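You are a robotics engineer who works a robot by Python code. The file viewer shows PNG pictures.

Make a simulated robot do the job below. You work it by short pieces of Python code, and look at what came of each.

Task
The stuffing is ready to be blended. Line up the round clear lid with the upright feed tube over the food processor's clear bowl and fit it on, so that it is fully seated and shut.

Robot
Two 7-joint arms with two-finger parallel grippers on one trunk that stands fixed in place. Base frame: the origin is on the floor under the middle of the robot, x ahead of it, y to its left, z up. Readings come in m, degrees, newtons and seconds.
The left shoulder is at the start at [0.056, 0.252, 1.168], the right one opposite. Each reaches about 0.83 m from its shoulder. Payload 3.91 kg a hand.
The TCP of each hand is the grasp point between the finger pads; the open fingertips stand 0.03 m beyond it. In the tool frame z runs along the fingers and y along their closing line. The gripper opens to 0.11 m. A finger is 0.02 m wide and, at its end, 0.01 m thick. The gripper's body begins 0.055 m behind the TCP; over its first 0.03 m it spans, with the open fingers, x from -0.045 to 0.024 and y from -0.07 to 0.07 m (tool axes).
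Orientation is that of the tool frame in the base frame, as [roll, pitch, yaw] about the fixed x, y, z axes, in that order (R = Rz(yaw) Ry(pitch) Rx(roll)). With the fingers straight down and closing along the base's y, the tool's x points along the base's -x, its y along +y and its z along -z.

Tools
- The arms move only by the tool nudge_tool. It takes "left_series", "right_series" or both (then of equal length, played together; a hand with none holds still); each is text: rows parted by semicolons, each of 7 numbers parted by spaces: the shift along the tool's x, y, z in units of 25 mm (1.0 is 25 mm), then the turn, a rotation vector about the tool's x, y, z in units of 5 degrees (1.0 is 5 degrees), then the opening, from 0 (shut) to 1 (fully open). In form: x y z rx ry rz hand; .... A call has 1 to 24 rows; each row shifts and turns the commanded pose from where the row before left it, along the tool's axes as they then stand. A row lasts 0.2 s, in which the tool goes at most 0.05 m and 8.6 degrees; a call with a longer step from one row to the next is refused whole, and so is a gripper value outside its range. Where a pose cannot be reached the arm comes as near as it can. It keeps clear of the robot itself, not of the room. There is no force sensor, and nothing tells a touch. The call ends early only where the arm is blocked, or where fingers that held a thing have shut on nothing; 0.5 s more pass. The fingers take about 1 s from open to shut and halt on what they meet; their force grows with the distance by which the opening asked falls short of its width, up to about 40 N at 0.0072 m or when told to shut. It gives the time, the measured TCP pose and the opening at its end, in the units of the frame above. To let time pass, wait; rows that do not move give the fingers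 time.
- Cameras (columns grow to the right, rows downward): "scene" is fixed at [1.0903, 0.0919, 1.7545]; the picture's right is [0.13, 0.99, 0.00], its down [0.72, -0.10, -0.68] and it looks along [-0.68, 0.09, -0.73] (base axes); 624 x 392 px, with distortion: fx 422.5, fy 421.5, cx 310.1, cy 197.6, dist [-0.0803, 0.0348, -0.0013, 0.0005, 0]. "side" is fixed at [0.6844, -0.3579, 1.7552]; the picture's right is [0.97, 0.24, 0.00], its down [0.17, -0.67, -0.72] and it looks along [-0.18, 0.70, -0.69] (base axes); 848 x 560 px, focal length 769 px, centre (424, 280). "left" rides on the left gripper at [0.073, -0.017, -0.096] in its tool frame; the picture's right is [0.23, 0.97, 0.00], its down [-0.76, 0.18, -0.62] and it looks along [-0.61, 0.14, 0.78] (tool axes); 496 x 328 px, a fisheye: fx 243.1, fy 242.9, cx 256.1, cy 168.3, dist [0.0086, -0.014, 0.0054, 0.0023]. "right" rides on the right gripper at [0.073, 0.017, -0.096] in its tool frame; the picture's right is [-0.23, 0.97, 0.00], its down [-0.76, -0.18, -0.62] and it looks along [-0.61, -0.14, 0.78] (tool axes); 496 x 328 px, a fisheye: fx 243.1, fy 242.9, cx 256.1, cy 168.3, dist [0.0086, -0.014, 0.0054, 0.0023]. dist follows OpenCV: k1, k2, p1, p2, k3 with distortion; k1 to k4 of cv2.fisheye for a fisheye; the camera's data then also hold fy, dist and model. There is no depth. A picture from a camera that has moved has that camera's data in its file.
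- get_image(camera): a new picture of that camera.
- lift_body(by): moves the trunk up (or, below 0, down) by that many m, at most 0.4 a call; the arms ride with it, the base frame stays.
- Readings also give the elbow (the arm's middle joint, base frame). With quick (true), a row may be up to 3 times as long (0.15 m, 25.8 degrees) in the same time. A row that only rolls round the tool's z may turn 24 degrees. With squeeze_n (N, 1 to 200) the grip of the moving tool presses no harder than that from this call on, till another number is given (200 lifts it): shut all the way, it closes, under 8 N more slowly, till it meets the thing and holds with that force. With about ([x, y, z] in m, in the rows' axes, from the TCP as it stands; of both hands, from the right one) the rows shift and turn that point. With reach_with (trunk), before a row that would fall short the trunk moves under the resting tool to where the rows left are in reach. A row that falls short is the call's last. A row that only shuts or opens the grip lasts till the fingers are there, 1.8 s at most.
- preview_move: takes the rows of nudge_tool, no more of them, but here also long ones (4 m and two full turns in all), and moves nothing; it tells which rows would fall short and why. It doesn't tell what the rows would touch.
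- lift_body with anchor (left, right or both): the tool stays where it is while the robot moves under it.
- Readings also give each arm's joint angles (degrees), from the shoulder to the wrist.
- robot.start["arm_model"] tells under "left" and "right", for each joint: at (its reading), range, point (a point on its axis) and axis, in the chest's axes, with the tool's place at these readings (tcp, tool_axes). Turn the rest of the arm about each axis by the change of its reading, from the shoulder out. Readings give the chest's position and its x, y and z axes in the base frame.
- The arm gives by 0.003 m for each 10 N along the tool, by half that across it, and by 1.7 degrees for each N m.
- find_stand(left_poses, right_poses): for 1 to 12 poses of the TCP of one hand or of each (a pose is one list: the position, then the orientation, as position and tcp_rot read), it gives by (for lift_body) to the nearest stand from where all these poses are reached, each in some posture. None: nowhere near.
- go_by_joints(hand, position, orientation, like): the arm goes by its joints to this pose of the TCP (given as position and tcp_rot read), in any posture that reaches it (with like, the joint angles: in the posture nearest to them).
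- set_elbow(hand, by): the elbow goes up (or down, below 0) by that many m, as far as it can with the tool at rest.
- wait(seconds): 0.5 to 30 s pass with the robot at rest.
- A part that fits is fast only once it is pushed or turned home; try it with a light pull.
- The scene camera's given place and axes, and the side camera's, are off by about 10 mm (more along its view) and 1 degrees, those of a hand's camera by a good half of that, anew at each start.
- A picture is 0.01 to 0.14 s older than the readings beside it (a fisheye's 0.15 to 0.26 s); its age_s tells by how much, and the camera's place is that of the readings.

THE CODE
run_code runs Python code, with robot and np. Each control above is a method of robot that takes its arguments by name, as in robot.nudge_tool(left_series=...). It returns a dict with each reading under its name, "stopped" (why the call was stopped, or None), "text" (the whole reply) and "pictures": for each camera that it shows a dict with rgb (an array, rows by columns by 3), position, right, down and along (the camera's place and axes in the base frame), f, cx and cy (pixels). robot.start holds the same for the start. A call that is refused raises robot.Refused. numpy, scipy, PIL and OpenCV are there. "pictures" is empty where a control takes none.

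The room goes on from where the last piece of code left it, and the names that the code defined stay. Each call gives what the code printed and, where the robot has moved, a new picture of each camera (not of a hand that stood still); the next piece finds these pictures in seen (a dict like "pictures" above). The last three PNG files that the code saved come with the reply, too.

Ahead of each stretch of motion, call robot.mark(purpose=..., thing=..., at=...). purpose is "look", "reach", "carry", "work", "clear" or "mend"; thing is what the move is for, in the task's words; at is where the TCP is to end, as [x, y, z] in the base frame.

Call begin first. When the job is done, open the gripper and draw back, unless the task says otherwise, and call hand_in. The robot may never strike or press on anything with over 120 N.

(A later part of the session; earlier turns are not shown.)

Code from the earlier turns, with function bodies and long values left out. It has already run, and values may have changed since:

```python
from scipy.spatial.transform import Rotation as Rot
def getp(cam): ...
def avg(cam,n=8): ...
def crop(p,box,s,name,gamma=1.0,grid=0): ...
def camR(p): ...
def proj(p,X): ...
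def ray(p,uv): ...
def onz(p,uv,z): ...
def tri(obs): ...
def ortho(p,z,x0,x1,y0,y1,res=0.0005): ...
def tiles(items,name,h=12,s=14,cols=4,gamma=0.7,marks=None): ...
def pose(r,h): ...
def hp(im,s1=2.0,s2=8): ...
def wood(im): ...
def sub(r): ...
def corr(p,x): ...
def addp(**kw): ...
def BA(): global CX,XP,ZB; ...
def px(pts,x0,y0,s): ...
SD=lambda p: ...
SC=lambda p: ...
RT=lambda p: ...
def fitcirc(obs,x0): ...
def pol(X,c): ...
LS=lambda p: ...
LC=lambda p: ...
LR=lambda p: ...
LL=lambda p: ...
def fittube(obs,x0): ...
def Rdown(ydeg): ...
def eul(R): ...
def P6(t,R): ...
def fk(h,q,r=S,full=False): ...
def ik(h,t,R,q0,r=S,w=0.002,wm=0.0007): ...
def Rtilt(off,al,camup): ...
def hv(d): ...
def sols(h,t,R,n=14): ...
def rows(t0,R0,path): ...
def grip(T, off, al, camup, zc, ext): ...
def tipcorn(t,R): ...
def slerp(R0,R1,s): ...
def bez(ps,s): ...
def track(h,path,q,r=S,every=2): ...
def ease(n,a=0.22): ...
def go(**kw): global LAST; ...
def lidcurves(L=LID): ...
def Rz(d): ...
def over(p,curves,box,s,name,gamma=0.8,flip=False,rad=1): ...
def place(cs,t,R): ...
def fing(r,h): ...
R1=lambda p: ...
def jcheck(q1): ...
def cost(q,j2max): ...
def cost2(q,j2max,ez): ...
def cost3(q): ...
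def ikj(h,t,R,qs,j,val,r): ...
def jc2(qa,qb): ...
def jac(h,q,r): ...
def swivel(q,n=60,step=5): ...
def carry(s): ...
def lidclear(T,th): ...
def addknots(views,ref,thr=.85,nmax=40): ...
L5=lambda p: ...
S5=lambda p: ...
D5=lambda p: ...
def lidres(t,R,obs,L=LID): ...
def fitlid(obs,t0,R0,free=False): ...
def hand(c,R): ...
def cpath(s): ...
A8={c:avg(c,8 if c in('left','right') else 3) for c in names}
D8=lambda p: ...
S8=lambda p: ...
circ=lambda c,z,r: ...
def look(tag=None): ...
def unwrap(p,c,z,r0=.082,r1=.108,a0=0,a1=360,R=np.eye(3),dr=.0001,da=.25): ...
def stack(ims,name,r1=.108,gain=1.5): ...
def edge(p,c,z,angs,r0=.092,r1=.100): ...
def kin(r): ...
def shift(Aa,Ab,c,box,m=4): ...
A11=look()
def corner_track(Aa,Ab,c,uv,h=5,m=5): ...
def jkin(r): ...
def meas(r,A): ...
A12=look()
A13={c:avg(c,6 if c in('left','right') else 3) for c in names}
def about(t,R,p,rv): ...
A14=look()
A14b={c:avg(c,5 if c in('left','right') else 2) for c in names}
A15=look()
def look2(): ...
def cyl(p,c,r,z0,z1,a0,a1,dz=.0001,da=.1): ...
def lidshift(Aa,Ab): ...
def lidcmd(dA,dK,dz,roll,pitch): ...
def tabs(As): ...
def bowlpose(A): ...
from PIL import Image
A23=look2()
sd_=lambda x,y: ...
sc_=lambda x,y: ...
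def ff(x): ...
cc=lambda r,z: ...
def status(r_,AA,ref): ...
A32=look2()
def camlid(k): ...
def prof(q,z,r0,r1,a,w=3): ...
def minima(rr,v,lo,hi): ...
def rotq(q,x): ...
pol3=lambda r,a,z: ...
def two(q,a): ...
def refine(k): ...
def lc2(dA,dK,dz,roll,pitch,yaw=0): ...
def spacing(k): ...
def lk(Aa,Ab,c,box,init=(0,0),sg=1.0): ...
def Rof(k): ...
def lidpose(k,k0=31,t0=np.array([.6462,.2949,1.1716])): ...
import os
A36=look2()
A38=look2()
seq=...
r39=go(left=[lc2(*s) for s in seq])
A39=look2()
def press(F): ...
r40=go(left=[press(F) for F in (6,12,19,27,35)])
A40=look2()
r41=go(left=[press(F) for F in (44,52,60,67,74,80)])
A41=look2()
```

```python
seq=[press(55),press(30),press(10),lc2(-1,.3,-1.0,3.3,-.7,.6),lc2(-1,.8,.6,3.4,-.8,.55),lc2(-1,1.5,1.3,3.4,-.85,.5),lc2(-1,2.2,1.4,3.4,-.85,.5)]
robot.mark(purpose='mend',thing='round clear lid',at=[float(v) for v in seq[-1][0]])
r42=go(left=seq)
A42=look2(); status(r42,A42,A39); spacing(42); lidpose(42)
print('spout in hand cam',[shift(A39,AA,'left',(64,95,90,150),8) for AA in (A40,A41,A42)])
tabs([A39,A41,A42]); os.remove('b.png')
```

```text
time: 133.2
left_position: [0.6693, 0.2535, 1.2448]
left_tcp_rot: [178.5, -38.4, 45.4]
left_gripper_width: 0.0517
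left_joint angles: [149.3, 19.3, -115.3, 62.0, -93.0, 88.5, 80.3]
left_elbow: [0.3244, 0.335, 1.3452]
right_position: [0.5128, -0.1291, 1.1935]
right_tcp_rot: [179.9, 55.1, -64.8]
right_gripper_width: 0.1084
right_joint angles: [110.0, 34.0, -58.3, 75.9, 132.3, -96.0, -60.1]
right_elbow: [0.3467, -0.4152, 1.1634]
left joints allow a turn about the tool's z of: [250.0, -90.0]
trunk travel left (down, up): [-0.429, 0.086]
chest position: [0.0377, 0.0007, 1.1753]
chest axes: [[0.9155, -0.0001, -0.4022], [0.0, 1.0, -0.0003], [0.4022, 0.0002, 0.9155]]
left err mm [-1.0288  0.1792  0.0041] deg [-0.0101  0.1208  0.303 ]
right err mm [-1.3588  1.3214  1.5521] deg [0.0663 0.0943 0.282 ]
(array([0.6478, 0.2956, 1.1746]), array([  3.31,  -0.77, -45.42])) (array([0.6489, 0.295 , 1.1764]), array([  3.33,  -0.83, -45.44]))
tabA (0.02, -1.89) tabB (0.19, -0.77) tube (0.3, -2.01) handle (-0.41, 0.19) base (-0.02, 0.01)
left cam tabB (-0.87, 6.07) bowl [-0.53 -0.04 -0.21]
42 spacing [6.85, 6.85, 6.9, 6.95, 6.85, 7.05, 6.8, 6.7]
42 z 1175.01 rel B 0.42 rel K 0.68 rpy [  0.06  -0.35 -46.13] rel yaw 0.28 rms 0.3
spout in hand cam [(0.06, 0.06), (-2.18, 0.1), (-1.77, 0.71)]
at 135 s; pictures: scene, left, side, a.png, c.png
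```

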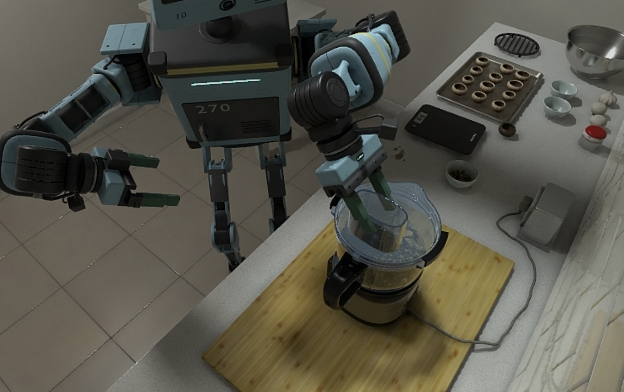

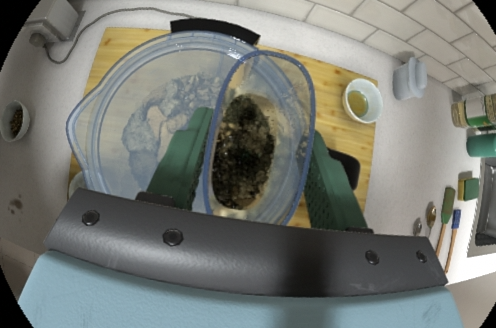

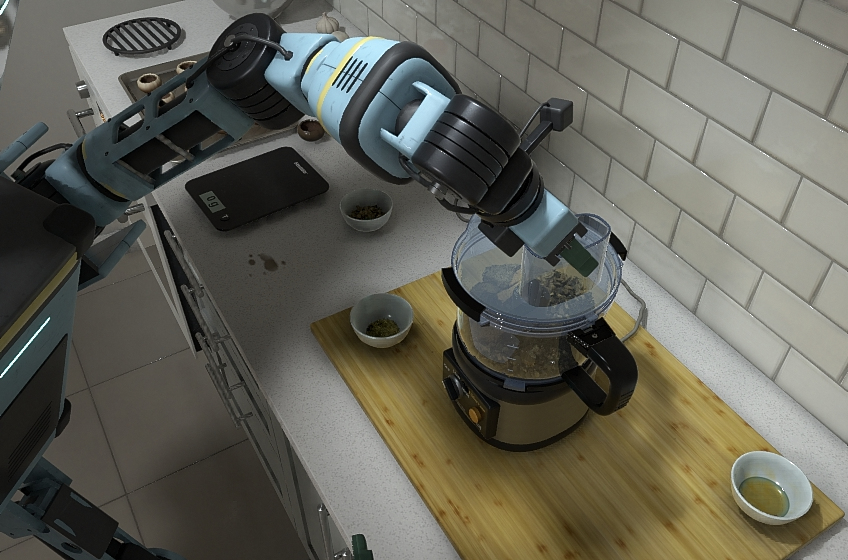

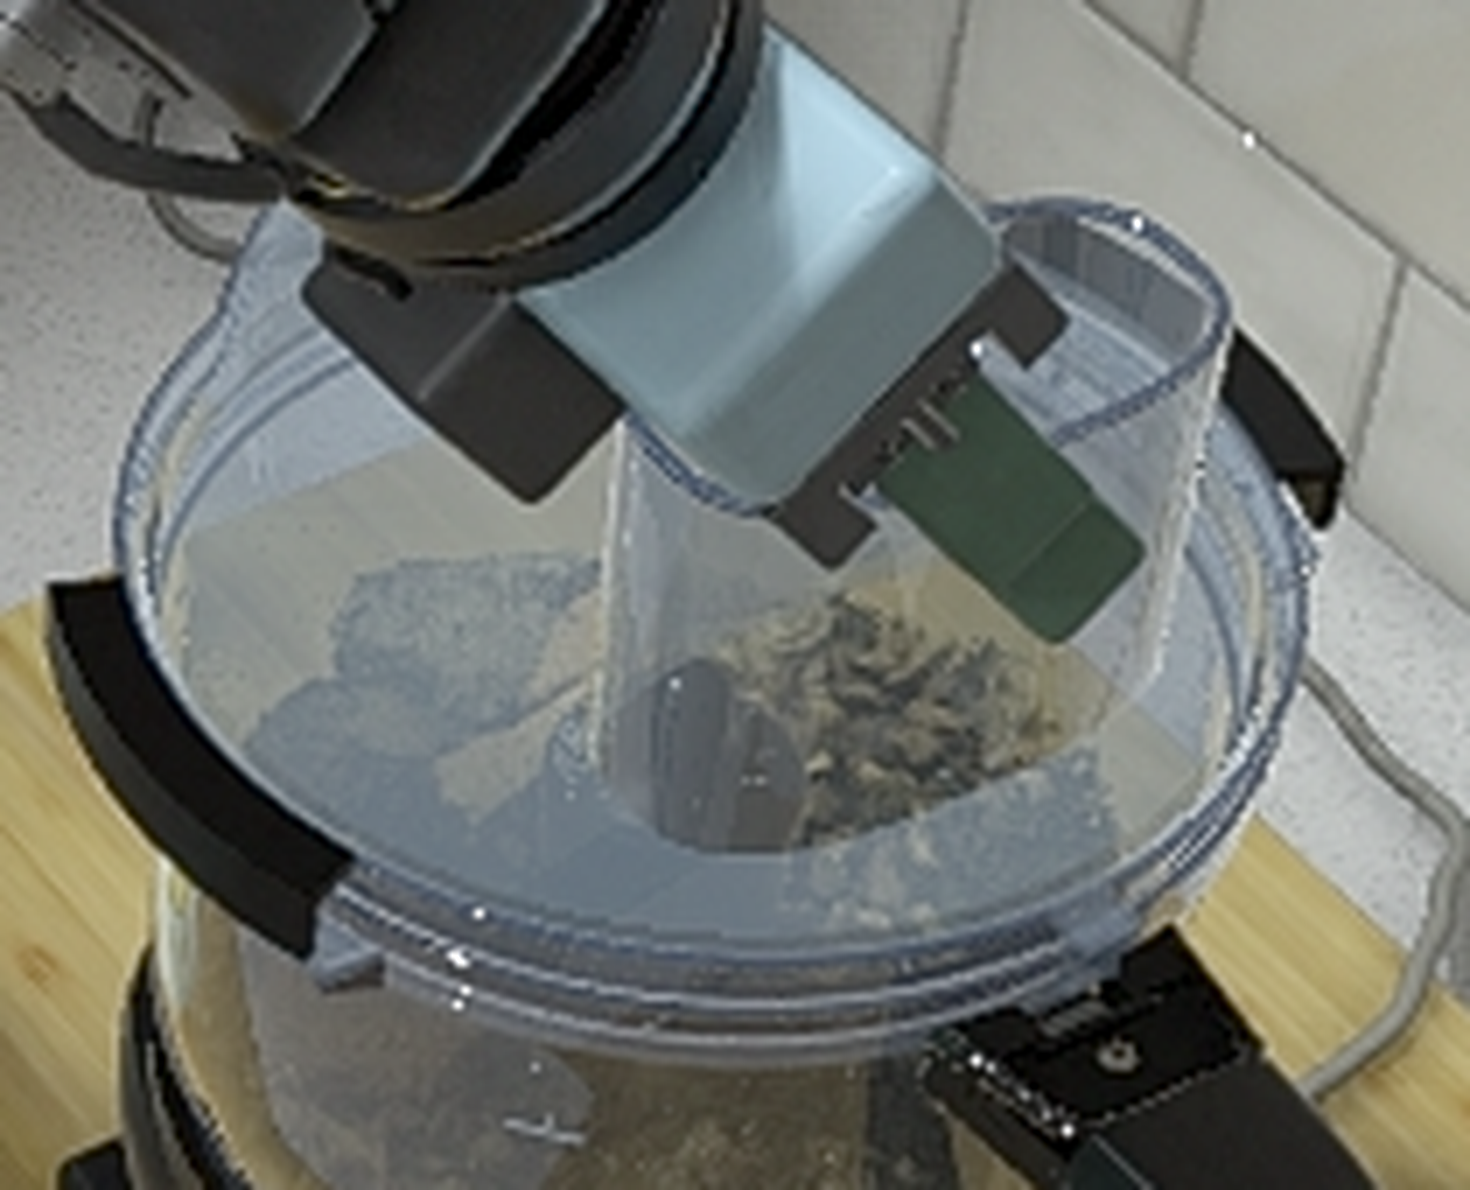

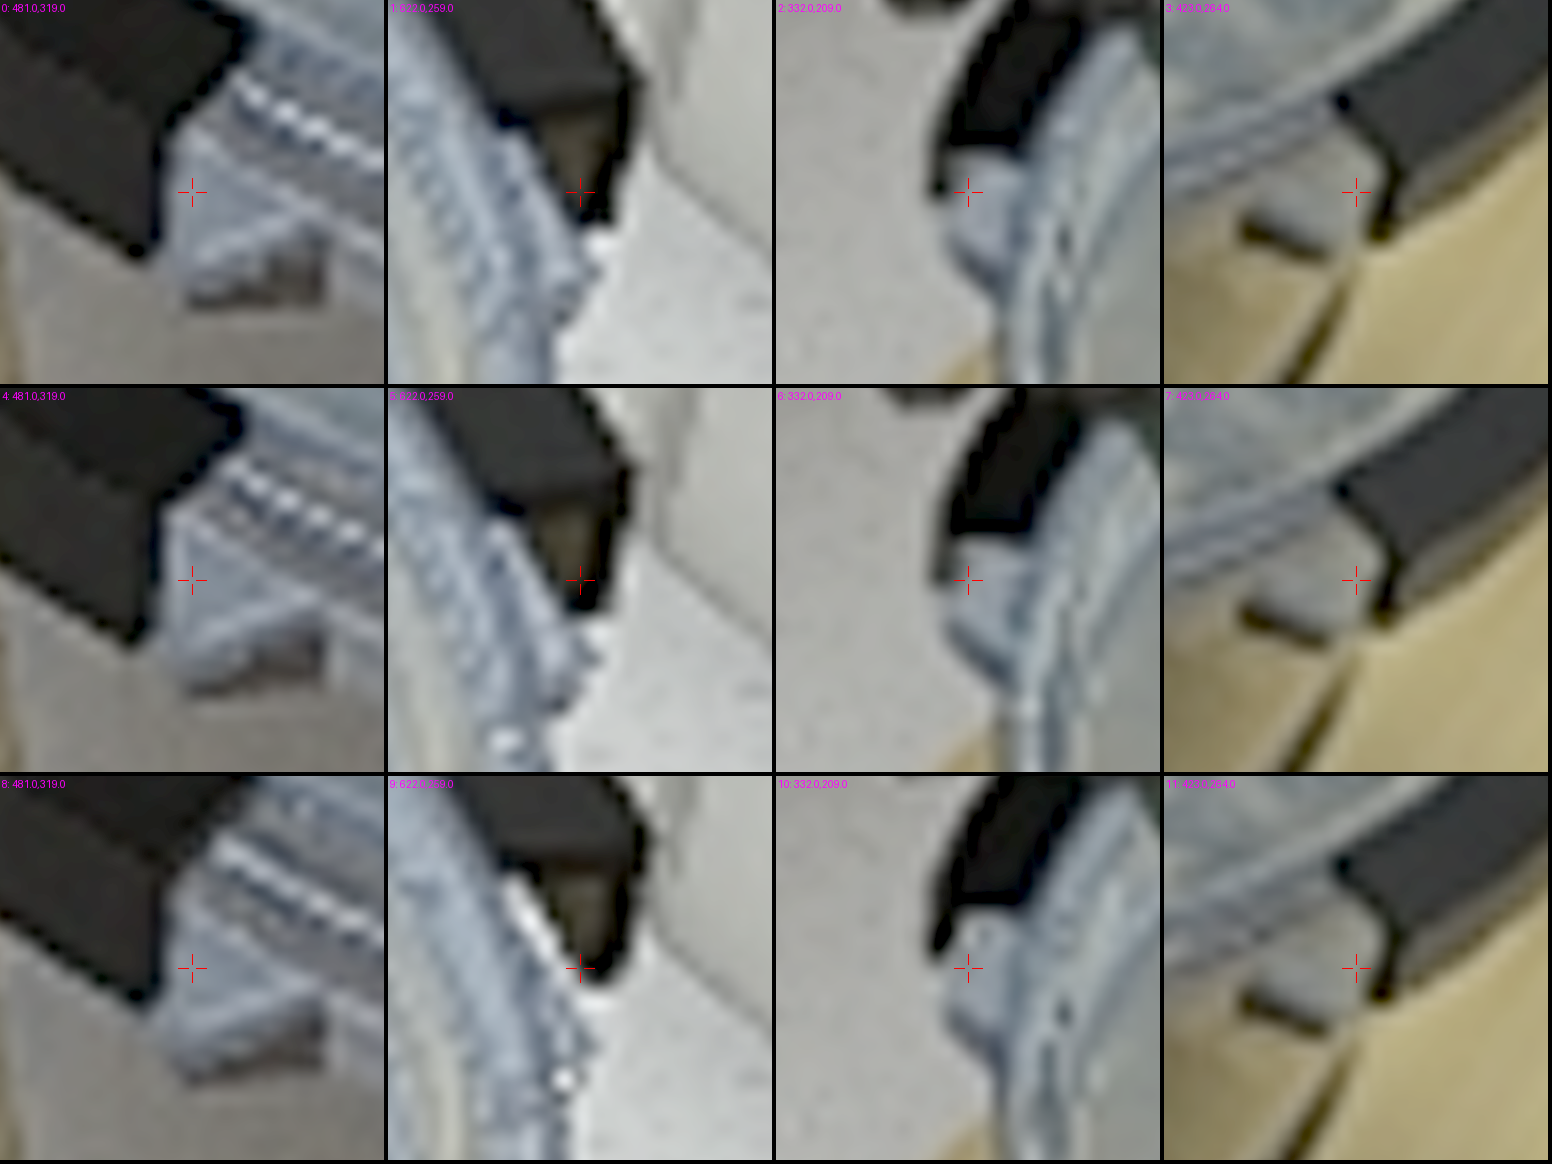

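```python
def Rof(k):
    r_=globals()['r%d'%k]; AA=globals()['A%d'%k]; e=(kin(r_)[1]+jkin(r_)[1])/2; sl=shift(A8,AA,'left',(170,14,262,40),12); sp=shift(A39,AA,'left',(64,95,90,150),8)
    return Rot.from_euler('xyz',[e[0]-.44-sl[1]*.465,e[1]+.35-.42*sp[0],e[2]-.7+(.2 if k>41 else 0)],degrees=True).as_matrix()
seq=[(-.3,2.2,1.0,3.7,-1.0,.3),(.1,2.2,.2,4.0,-1.1,.2),(.1,2.2,-.6,4.1,-1.1,.1),(-.3,2.2,-1.0,4.1,-1.1,.1),(-1.2,2.2,-1.0,4.1,-1.1,.1),(-2.0,2.2,-1.0,4.1,-1.1,.1)]
r43=go(left=[lc2(*s) for s in seq])
A43=look2(); status(r43,A43,A42); spacing(43)
for k_ in (39,42,43): lidpose(k_)
tabs([A39,A42,A43]); os.remove('b.png'); os.remove('a.png')
```

```text
time: 138.7
left_position: [0.6694, 0.2536, 1.2419]
left_tcp_rot: [178.4, -38.7, 44.9]
left_gripper_width: 0.0517
left_joint angles: [149.8, 19.5, -116.8, 63.4, -92.2, 87.1, 80.8]
left_elbow: [0.326, 0.3384, 1.3475]
right_position: [0.5139, -0.1289, 1.1926]
right_tcp_rot: [179.6, 55.2, -64.9]
right_gripper_width: 0.1084
right_joint angles: [109.7, 34.1, -58.4, 75.8, 132.3, -95.9, -60.3]
right_elbow: [0.3467, -0.4152, 1.1634]
left joints allow a turn about the tool's z of: [250.0, -90.0]
trunk travel left (down, up): [-0.429, 0.086]
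chest position: [0.0367, -0.0005, 1.177]
chest axes: [[0.9164, -0.0001, -0.4002], [0.0, 1.0, -0.0002], [0.4002, 0.0002, 0.9164]]
left err mm [-0.3697  0.1907 -0.513 ] deg [-0.1593  0.5302  0.1435]
right err mm [-0.2588  1.5214  0.6521] deg [0.0843 0.292  0.4281]
(array([0.6487, 0.2961, 1.1717]), array([  3.61,  -0.85, -45.99])) (array([0.6493, 0.2942, 1.1711]), array([  3.48,  -0.79, -46.13]))
tabA (-0.11, 1.66) tabB (-0.74, 1.54) tube (-0.77, 1.77) handle (-0.05, 0.1) base (-0.01, 0.02)
left cam tabB (-0.83, 6.07) bowl [-0.43 -0.15 -0.24]
43 spacing [5.6, 5.3, 5.4, 5.35, 5.25, 5.3, 5.0, 5.05]
39 z 1172.65 rel B 0.49 rel K 0.08 rpy [  0.06   0.07 -45.92] rel yaw 0.3 rms 0.17
42 z 1175.39 rel B 0.4 rel K 0.66 rpy [  0.06   0.29 -45.93] rel yaw 0.48 rms 0.22
43 z 1172.87 rel B 0.32 rel K 0.37 rpy [  0.28   0.34 -46.56] rel yaw -0.12 rms 0.15
at 140 s; pictures: scene, side, c.png
```

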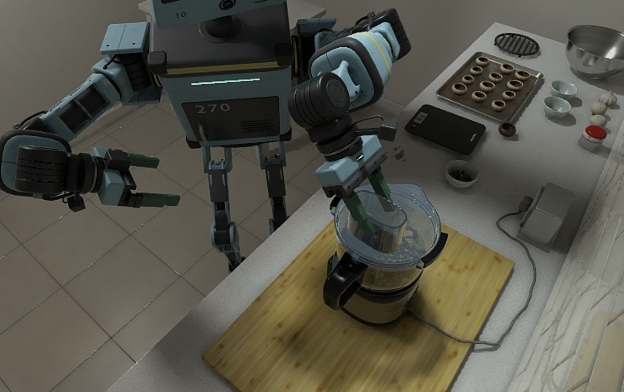

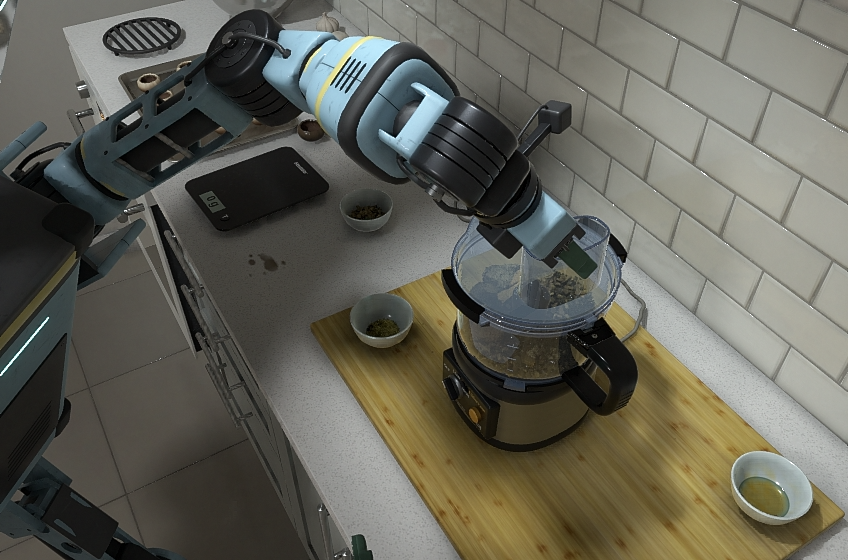

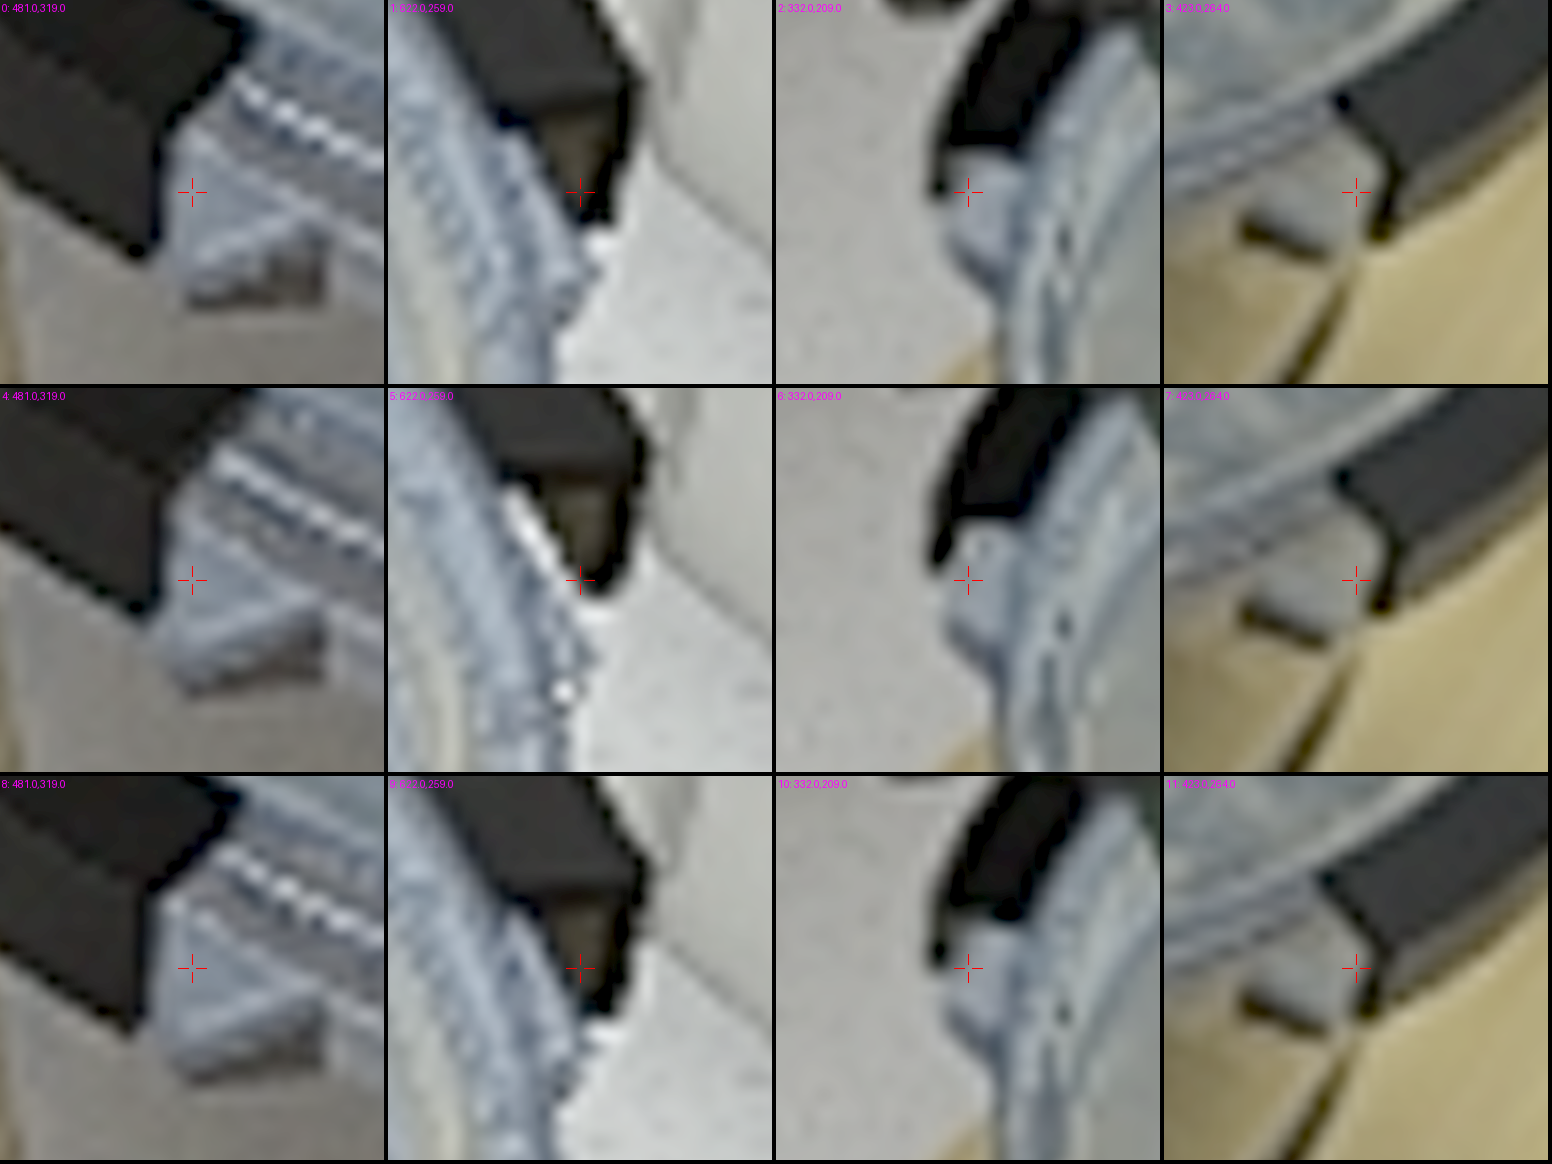

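```python
seq=[(-1.4,1.8,z,3.4,-1.1,.25) for z in (2,7,14,22,28,30,27,21,15,10.5,8)]
robot.mark(purpose='mend',thing='round clear lid',at=[float(v) for v in lc2(*seq[-1])[0]])
r44=go(left=[lc2(*s) for s in seq])
A44=look2(); status(r44,A44,A42); lidpose(44)
tabs([A39,A42,A44]); os.remove('b.png')
o=[np.array(crop(AA['right'],(85,120,170,195),6,None,0.75).rotate(180)) for AA in (A11,A12,A13,A14,A14b,A15,A23,A32,A44)]
Image.fromarray(np.vstack([np.hstack(o[0:3]),np.hstack(o[3:6]),np.hstack(o[6:9])])).save('b.png')
```

```text
time: 143.3
left_position: [0.6708, 0.2552, 1.2504]
left_tcp_rot: [178.0, -38.5, 45.1]
left_gripper_width: 0.0517
left_joint angles: [149.9, 19.2, -116.0, 61.6, -92.2, 87.7, 79.5]
left_elbow: [0.3201, 0.3331, 1.3509]
right_position: [0.5142, -0.129, 1.1927]
right_tcp_rot: [179.7, 55.2, -64.9]
right_gripper_width: 0.1084
right_joint angles: [109.7, 34.1, -58.4, 75.8, 132.3, -95.9, -60.3]
right_elbow: [0.3467, -0.4152, 1.1634]
left joints allow a turn about the tool's z of: [250.0, -90.0]
trunk travel left (down, up): [-0.429, 0.086]
chest position: [0.037, -0.0006, 1.177]
chest axes: [[0.9163, -0.0001, -0.4005], [0.0, 1.0, -0.0001], [0.4005, 0.0001, 0.9163]]
left err mm [ 0.9023  1.1546 -1.1857] deg [-0.0359 -0.053  -0.0507]
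right err mm [0.0412 1.4214 0.7521] deg [0.1085 0.2402 0.346 ]
(array([0.6502, 0.2973, 1.1799]), array([  3.41,  -1.16, -46.03])) (array([0.6509, 0.2957, 1.1801]), array([  3.39,  -1.14, -46.01]))
tabA (1.43, -4.23) tabB (1.31, -0.79) tube (2.04, -4.1) handle (-0.01, 0.07) base (-0.01, 0.01)
left cam tabB (-0.78, 6.06) bowl [-0.4  -0.15 -0.24]
44 z 1181.67 rel B 1.82 rel K 1.18 rpy [  0.14  -0.07 -46.52] rel yaw -0.08 rms 0.51
at 144 s; pictures: scene, left, side, a.png, c.png, b.png
```

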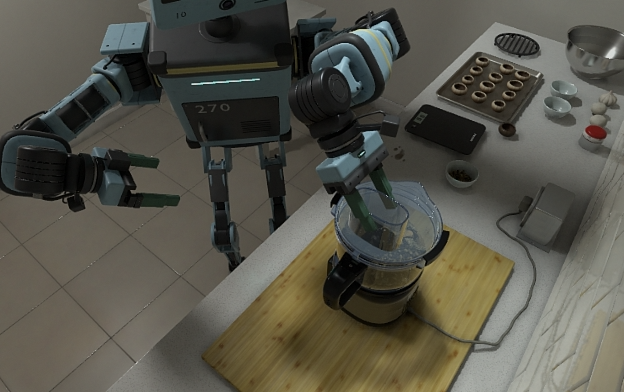

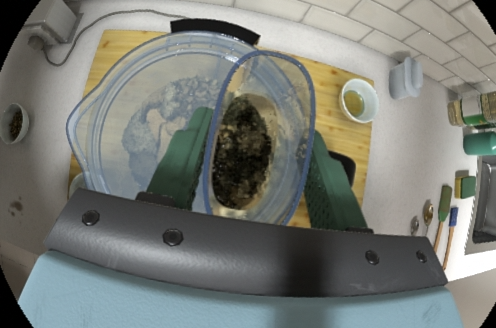

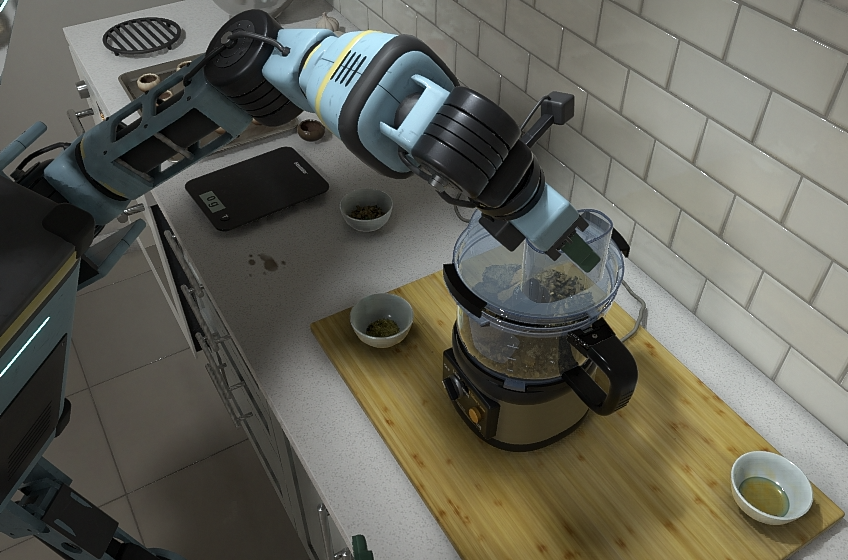

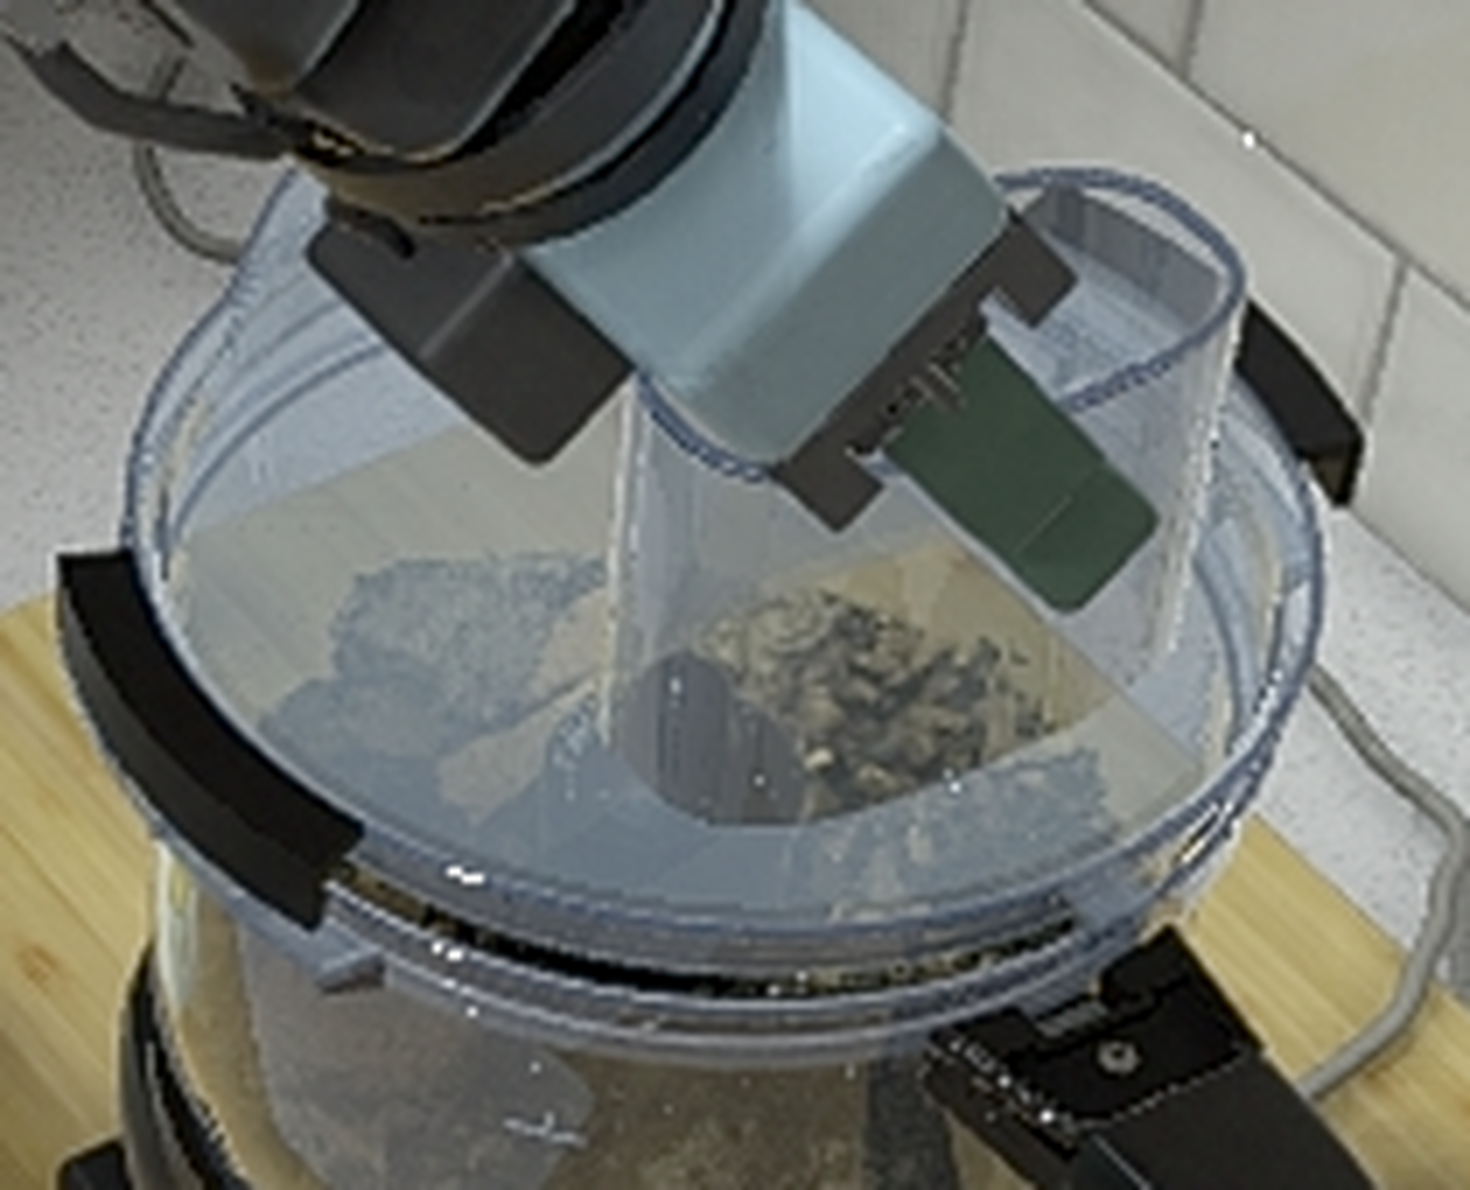

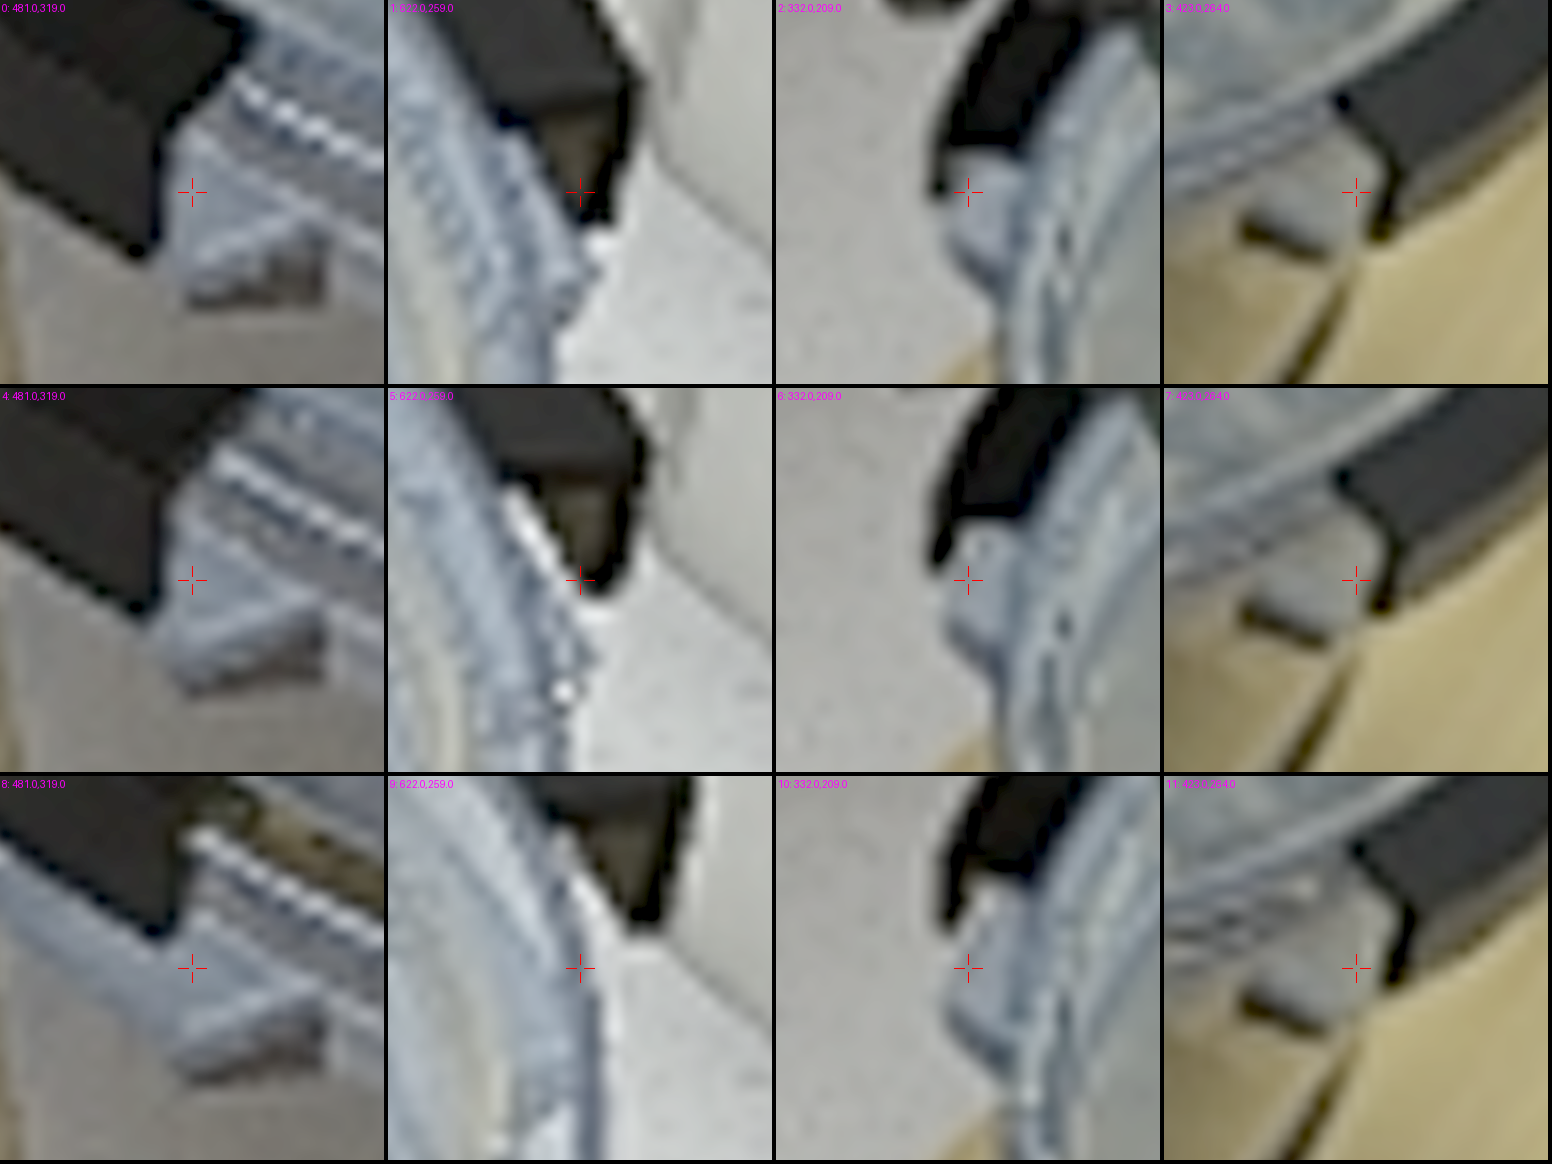

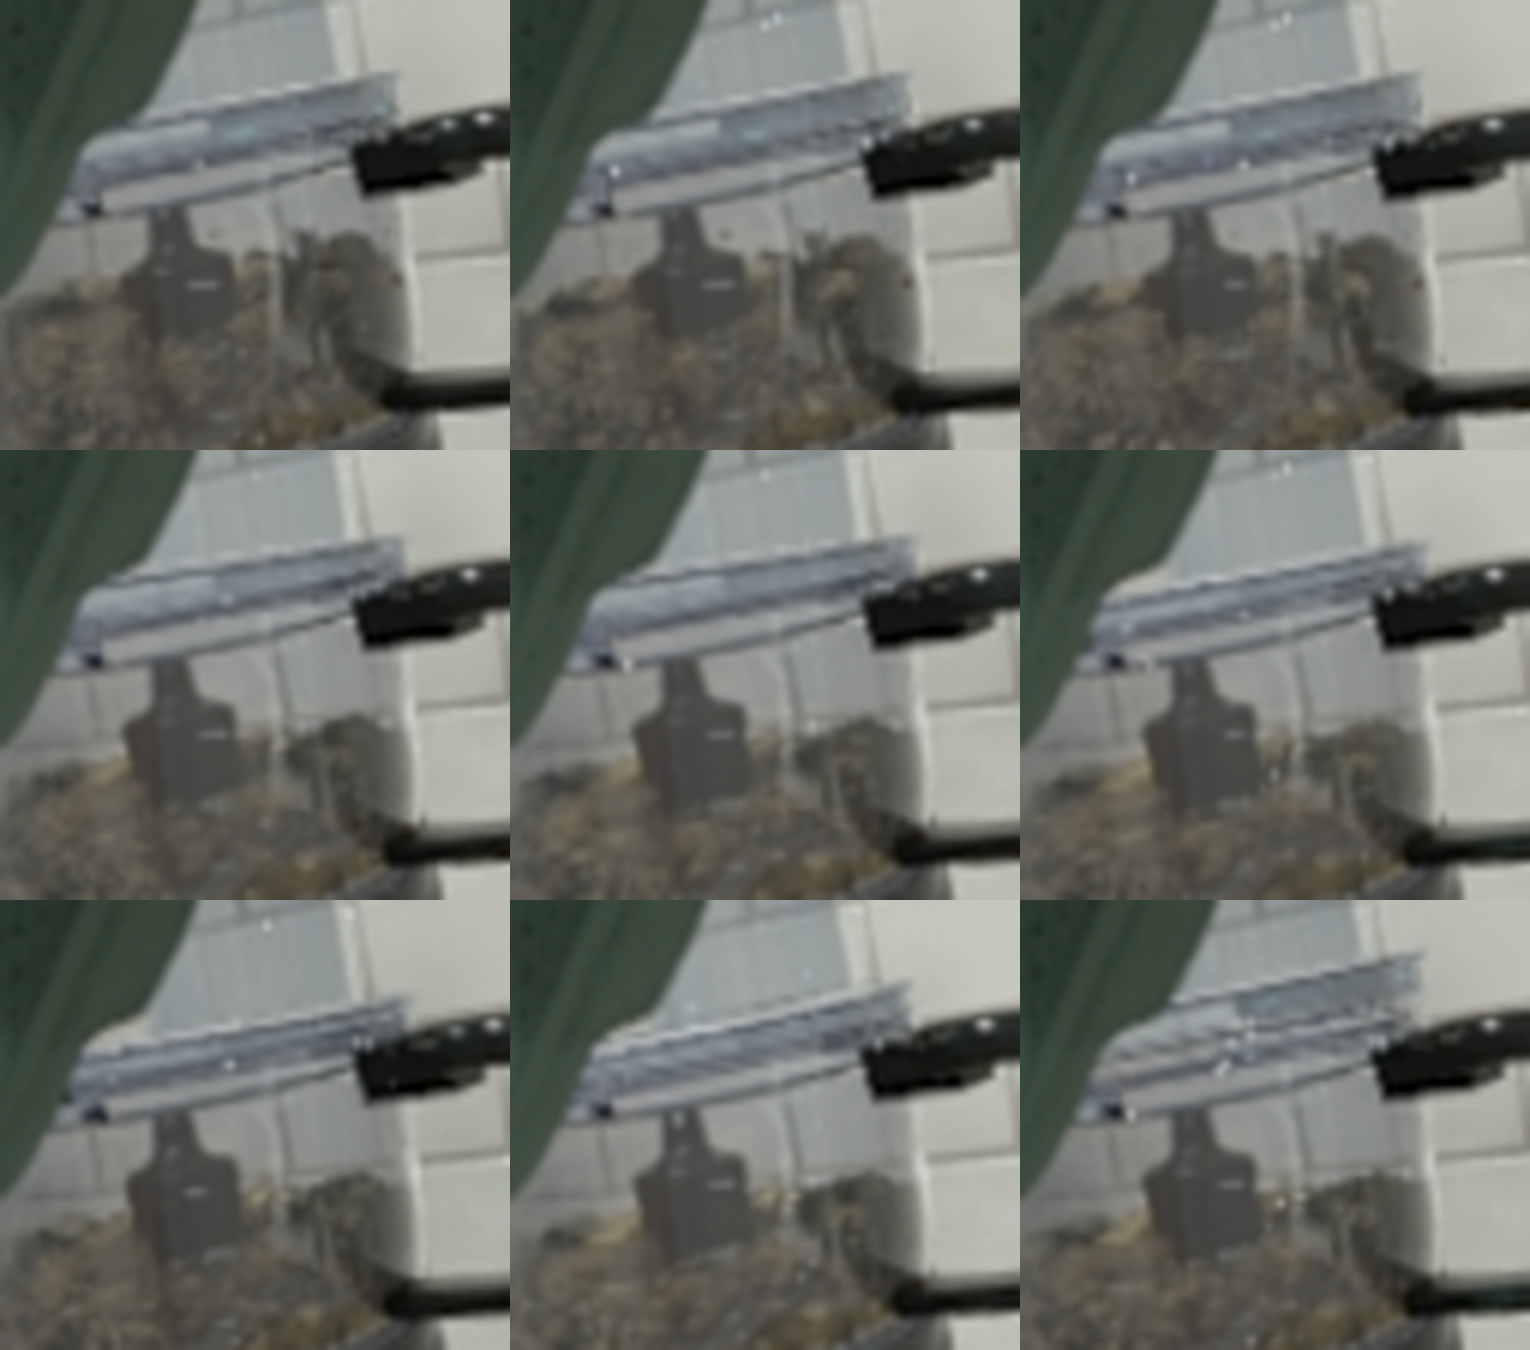

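```python
seq=[(-.6,1.2,7.3,3.35,-1.05,.3),(-.3,1.0,6.3,3.3,-1.0,.3),(-.3,1.0,5.2,3.3,-1.0,.3),(-.35,1.0,4.0,3.3,-1.0,.3),(-.4,1.0,2.8,3.3,-1.0,.3),(-.4,1.0,1.8,3.3,-1.0,.3)]
robot.mark(purpose='carry',thing='round clear lid',at=[float(v) for v in lc2(*seq[-1])[0]])
r45=go(left=[lc2(*s) for s in seq])
A45=look2(); status(r45,A45,A42); spacing(45); lidpose(45)
tabs([A39,A42,A45]); os.remove('b.png'); os.remove('a.png')
```

```text
time: 145.1
left_position: [0.6685, 0.2543, 1.2463]
left_tcp_rot: [177.7, -38.2, 45.3]
left_gripper_width: 0.0517
left_joint angles: [149.8, 19.8, -116.0, 62.9, -92.3, 87.5, 80.5]
left_elbow: [0.3227, 0.3377, 1.3472]
right_position: [0.5141, -0.1292, 1.1928]
right_tcp_rot: [179.7, 55.2, -64.9]
right_gripper_width: 0.1084
right_joint angles: [109.7, 34.1, -58.4, 75.8, 132.3, -95.9, -60.3]
right_elbow: [0.3467, -0.4152, 1.1634]
left joints allow a turn about the tool's z of: [250.0, -90.0]
trunk travel left (down, up): [-0.429, 0.086]
chest position: [0.0369, -0.0008, 1.1771]
chest axes: [[0.9164, 0.0, -0.4002], [0.0, 1.0, 0.0], [0.4002, 0.0, 0.9164]]
left err mm [-0.3662  0.3588  0.9664] deg [-0.4168 -0.1503 -0.0881]
right err mm [-0.0588  1.2214  0.8521] deg [0.1085 0.2402 0.346 ]
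(array([0.6478, 0.2959, 1.1756]), array([  3.12,  -1.4 , -46.01])) (array([0.6491, 0.2954, 1.1751]), array([  3.17,  -1.33, -45.9 ]))
tabA (-0.36, -0.57) tabB (-0.14, 0.07) tube (-0.91, -0.88) handle (-0.04, 0.11) base (-0.02, 0.02)
left cam tabB (-0.95, 6.19) bowl [-0.41 -0.17 -0.24]
45 spacing [6.75, 6.55, 6.7, 6.55, 6.55, 6.65, 6.7, 6.8]
45 z 1176.21 rel B 0.1 rel K 0.29 rpy [ -0.17  -0.31 -46.46] rel yaw -0.01 rms 0.34
at 147 s; pictures: scene, left, side, c.png
```

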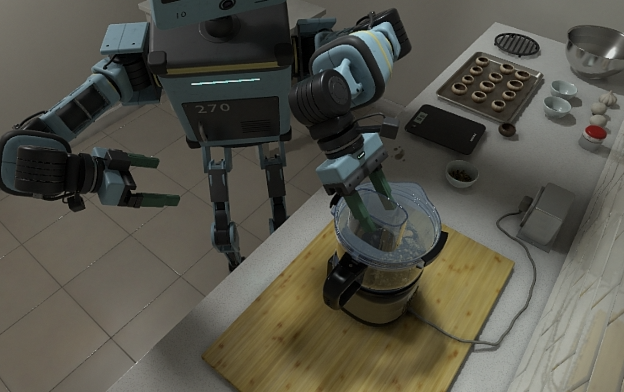

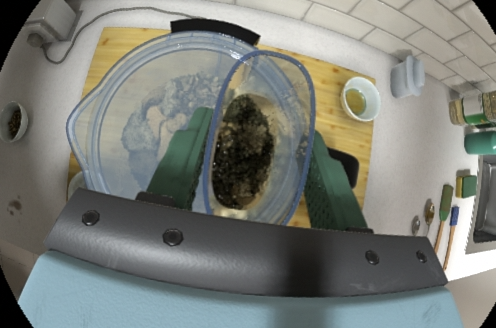

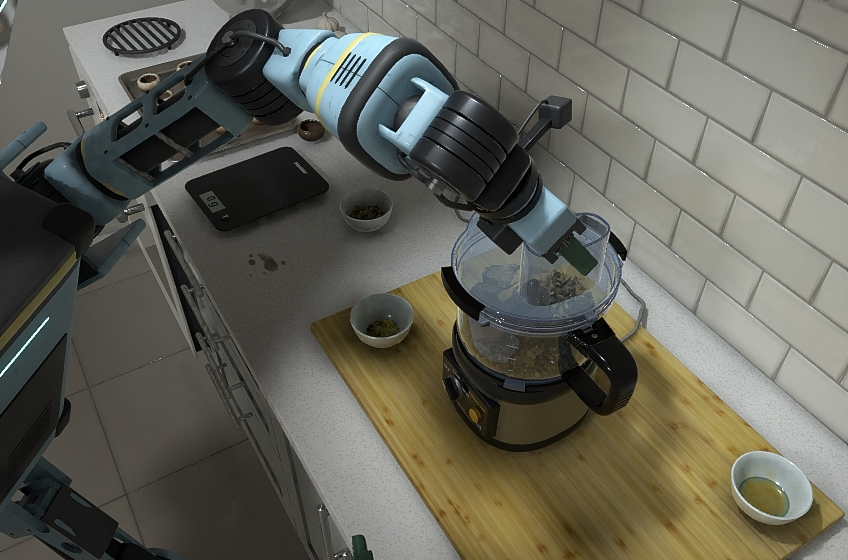

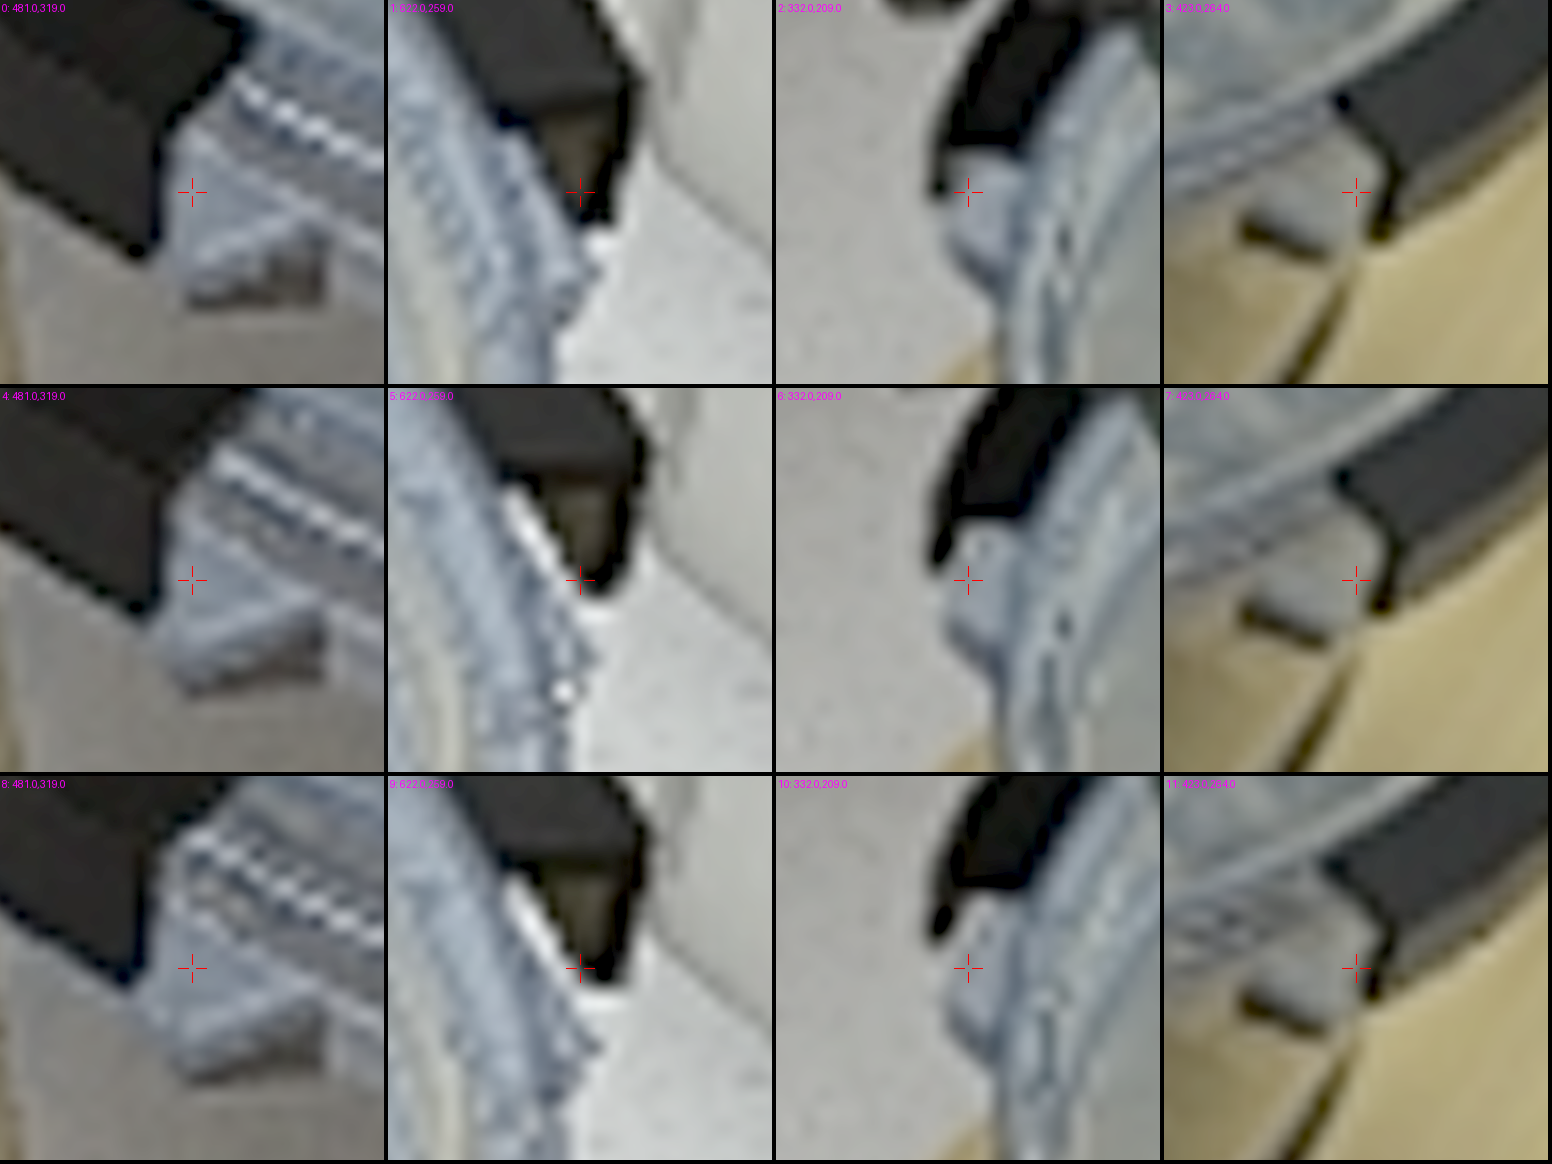

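```python
seq=[(-.7,.9,2.9,3.35,-1.0,.3),(-1.05,.85,3.5,3.4,-.95,.3),(-1.05,.85,2.8,3.4,-.95,.3),(-1.05,.85,1.8,3.4,-.95,.3),(-1.05,.85,.8,3.4,-.95,.3),(-1.05,.85,0,3.4,-.95,.3)]
r46=go(left=[lc2(*s) for s in seq])
A46=look2(); status(r46,A46,A45); spacing(46); lidpose(46)
tabs([A39,A45,A46]); os.remove('b.png'); os.remove('a.png')
```

```text
time: 150.5
left_position: [0.6694, 0.2547, 1.2455]
left_tcp_rot: [177.7, -38.1, 45.4]
left_gripper_width: 0.0517
left_joint angles: [149.7, 19.8, -115.9, 62.8, -92.2, 87.5, 80.4]
left_elbow: [0.3221, 0.3404, 1.3465]
right_position: [0.514, -0.1292, 1.1927]
right_tcp_rot: [179.7, 55.2, -64.9]
right_gripper_width: 0.1084
right_joint angles: [109.7, 34.1, -58.4, 75.8, 132.3, -95.9, -60.3]
right_elbow: [0.3467, -0.4152, 1.1634]
left joints allow a turn about the tool's z of: [250.0, -90.0]
trunk travel left (down, up): [-0.429, 0.086]
chest position: [0.0368, -0.0008, 1.1771]
chest axes: [[0.9164, 0.0, -0.4003], [0.0, 1.0, 0.0], [0.4003, 0.0, 0.9164]]
left err mm [0.2238 0.3516 2.028 ] deg [-0.5933 -0.0434  0.0097]
right err mm [-0.1588  1.2214  0.7521] deg [0.1085 0.2402 0.346 ]
(array([0.6486, 0.2962, 1.1747]), array([  3.02,  -1.41, -45.91])) (array([0.6491, 0.2949, 1.1744]), array([  2.97,  -1.35, -45.96]))
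tabA (-0.01, -0.04) tabB (-0.28, 0.63) tube (0.04, 0.96) handle (-0.04, 0.06) base (-0.02, 0.01)
left cam tabB (0.2, 7.62) bowl [-0.54 -0.26 -0.24]
46 spacing [5.7, 5.55, 5.35, 5.2, 5.45, 5.55, 5.7, 5.95]
46 z 1175.4 rel B 0.19 rel K 0.19 rpy [ -0.99  -0.51 -46.44] rel yaw 0.01 rms 0.33
at 152 s; pictures: scene, side, c.png
```

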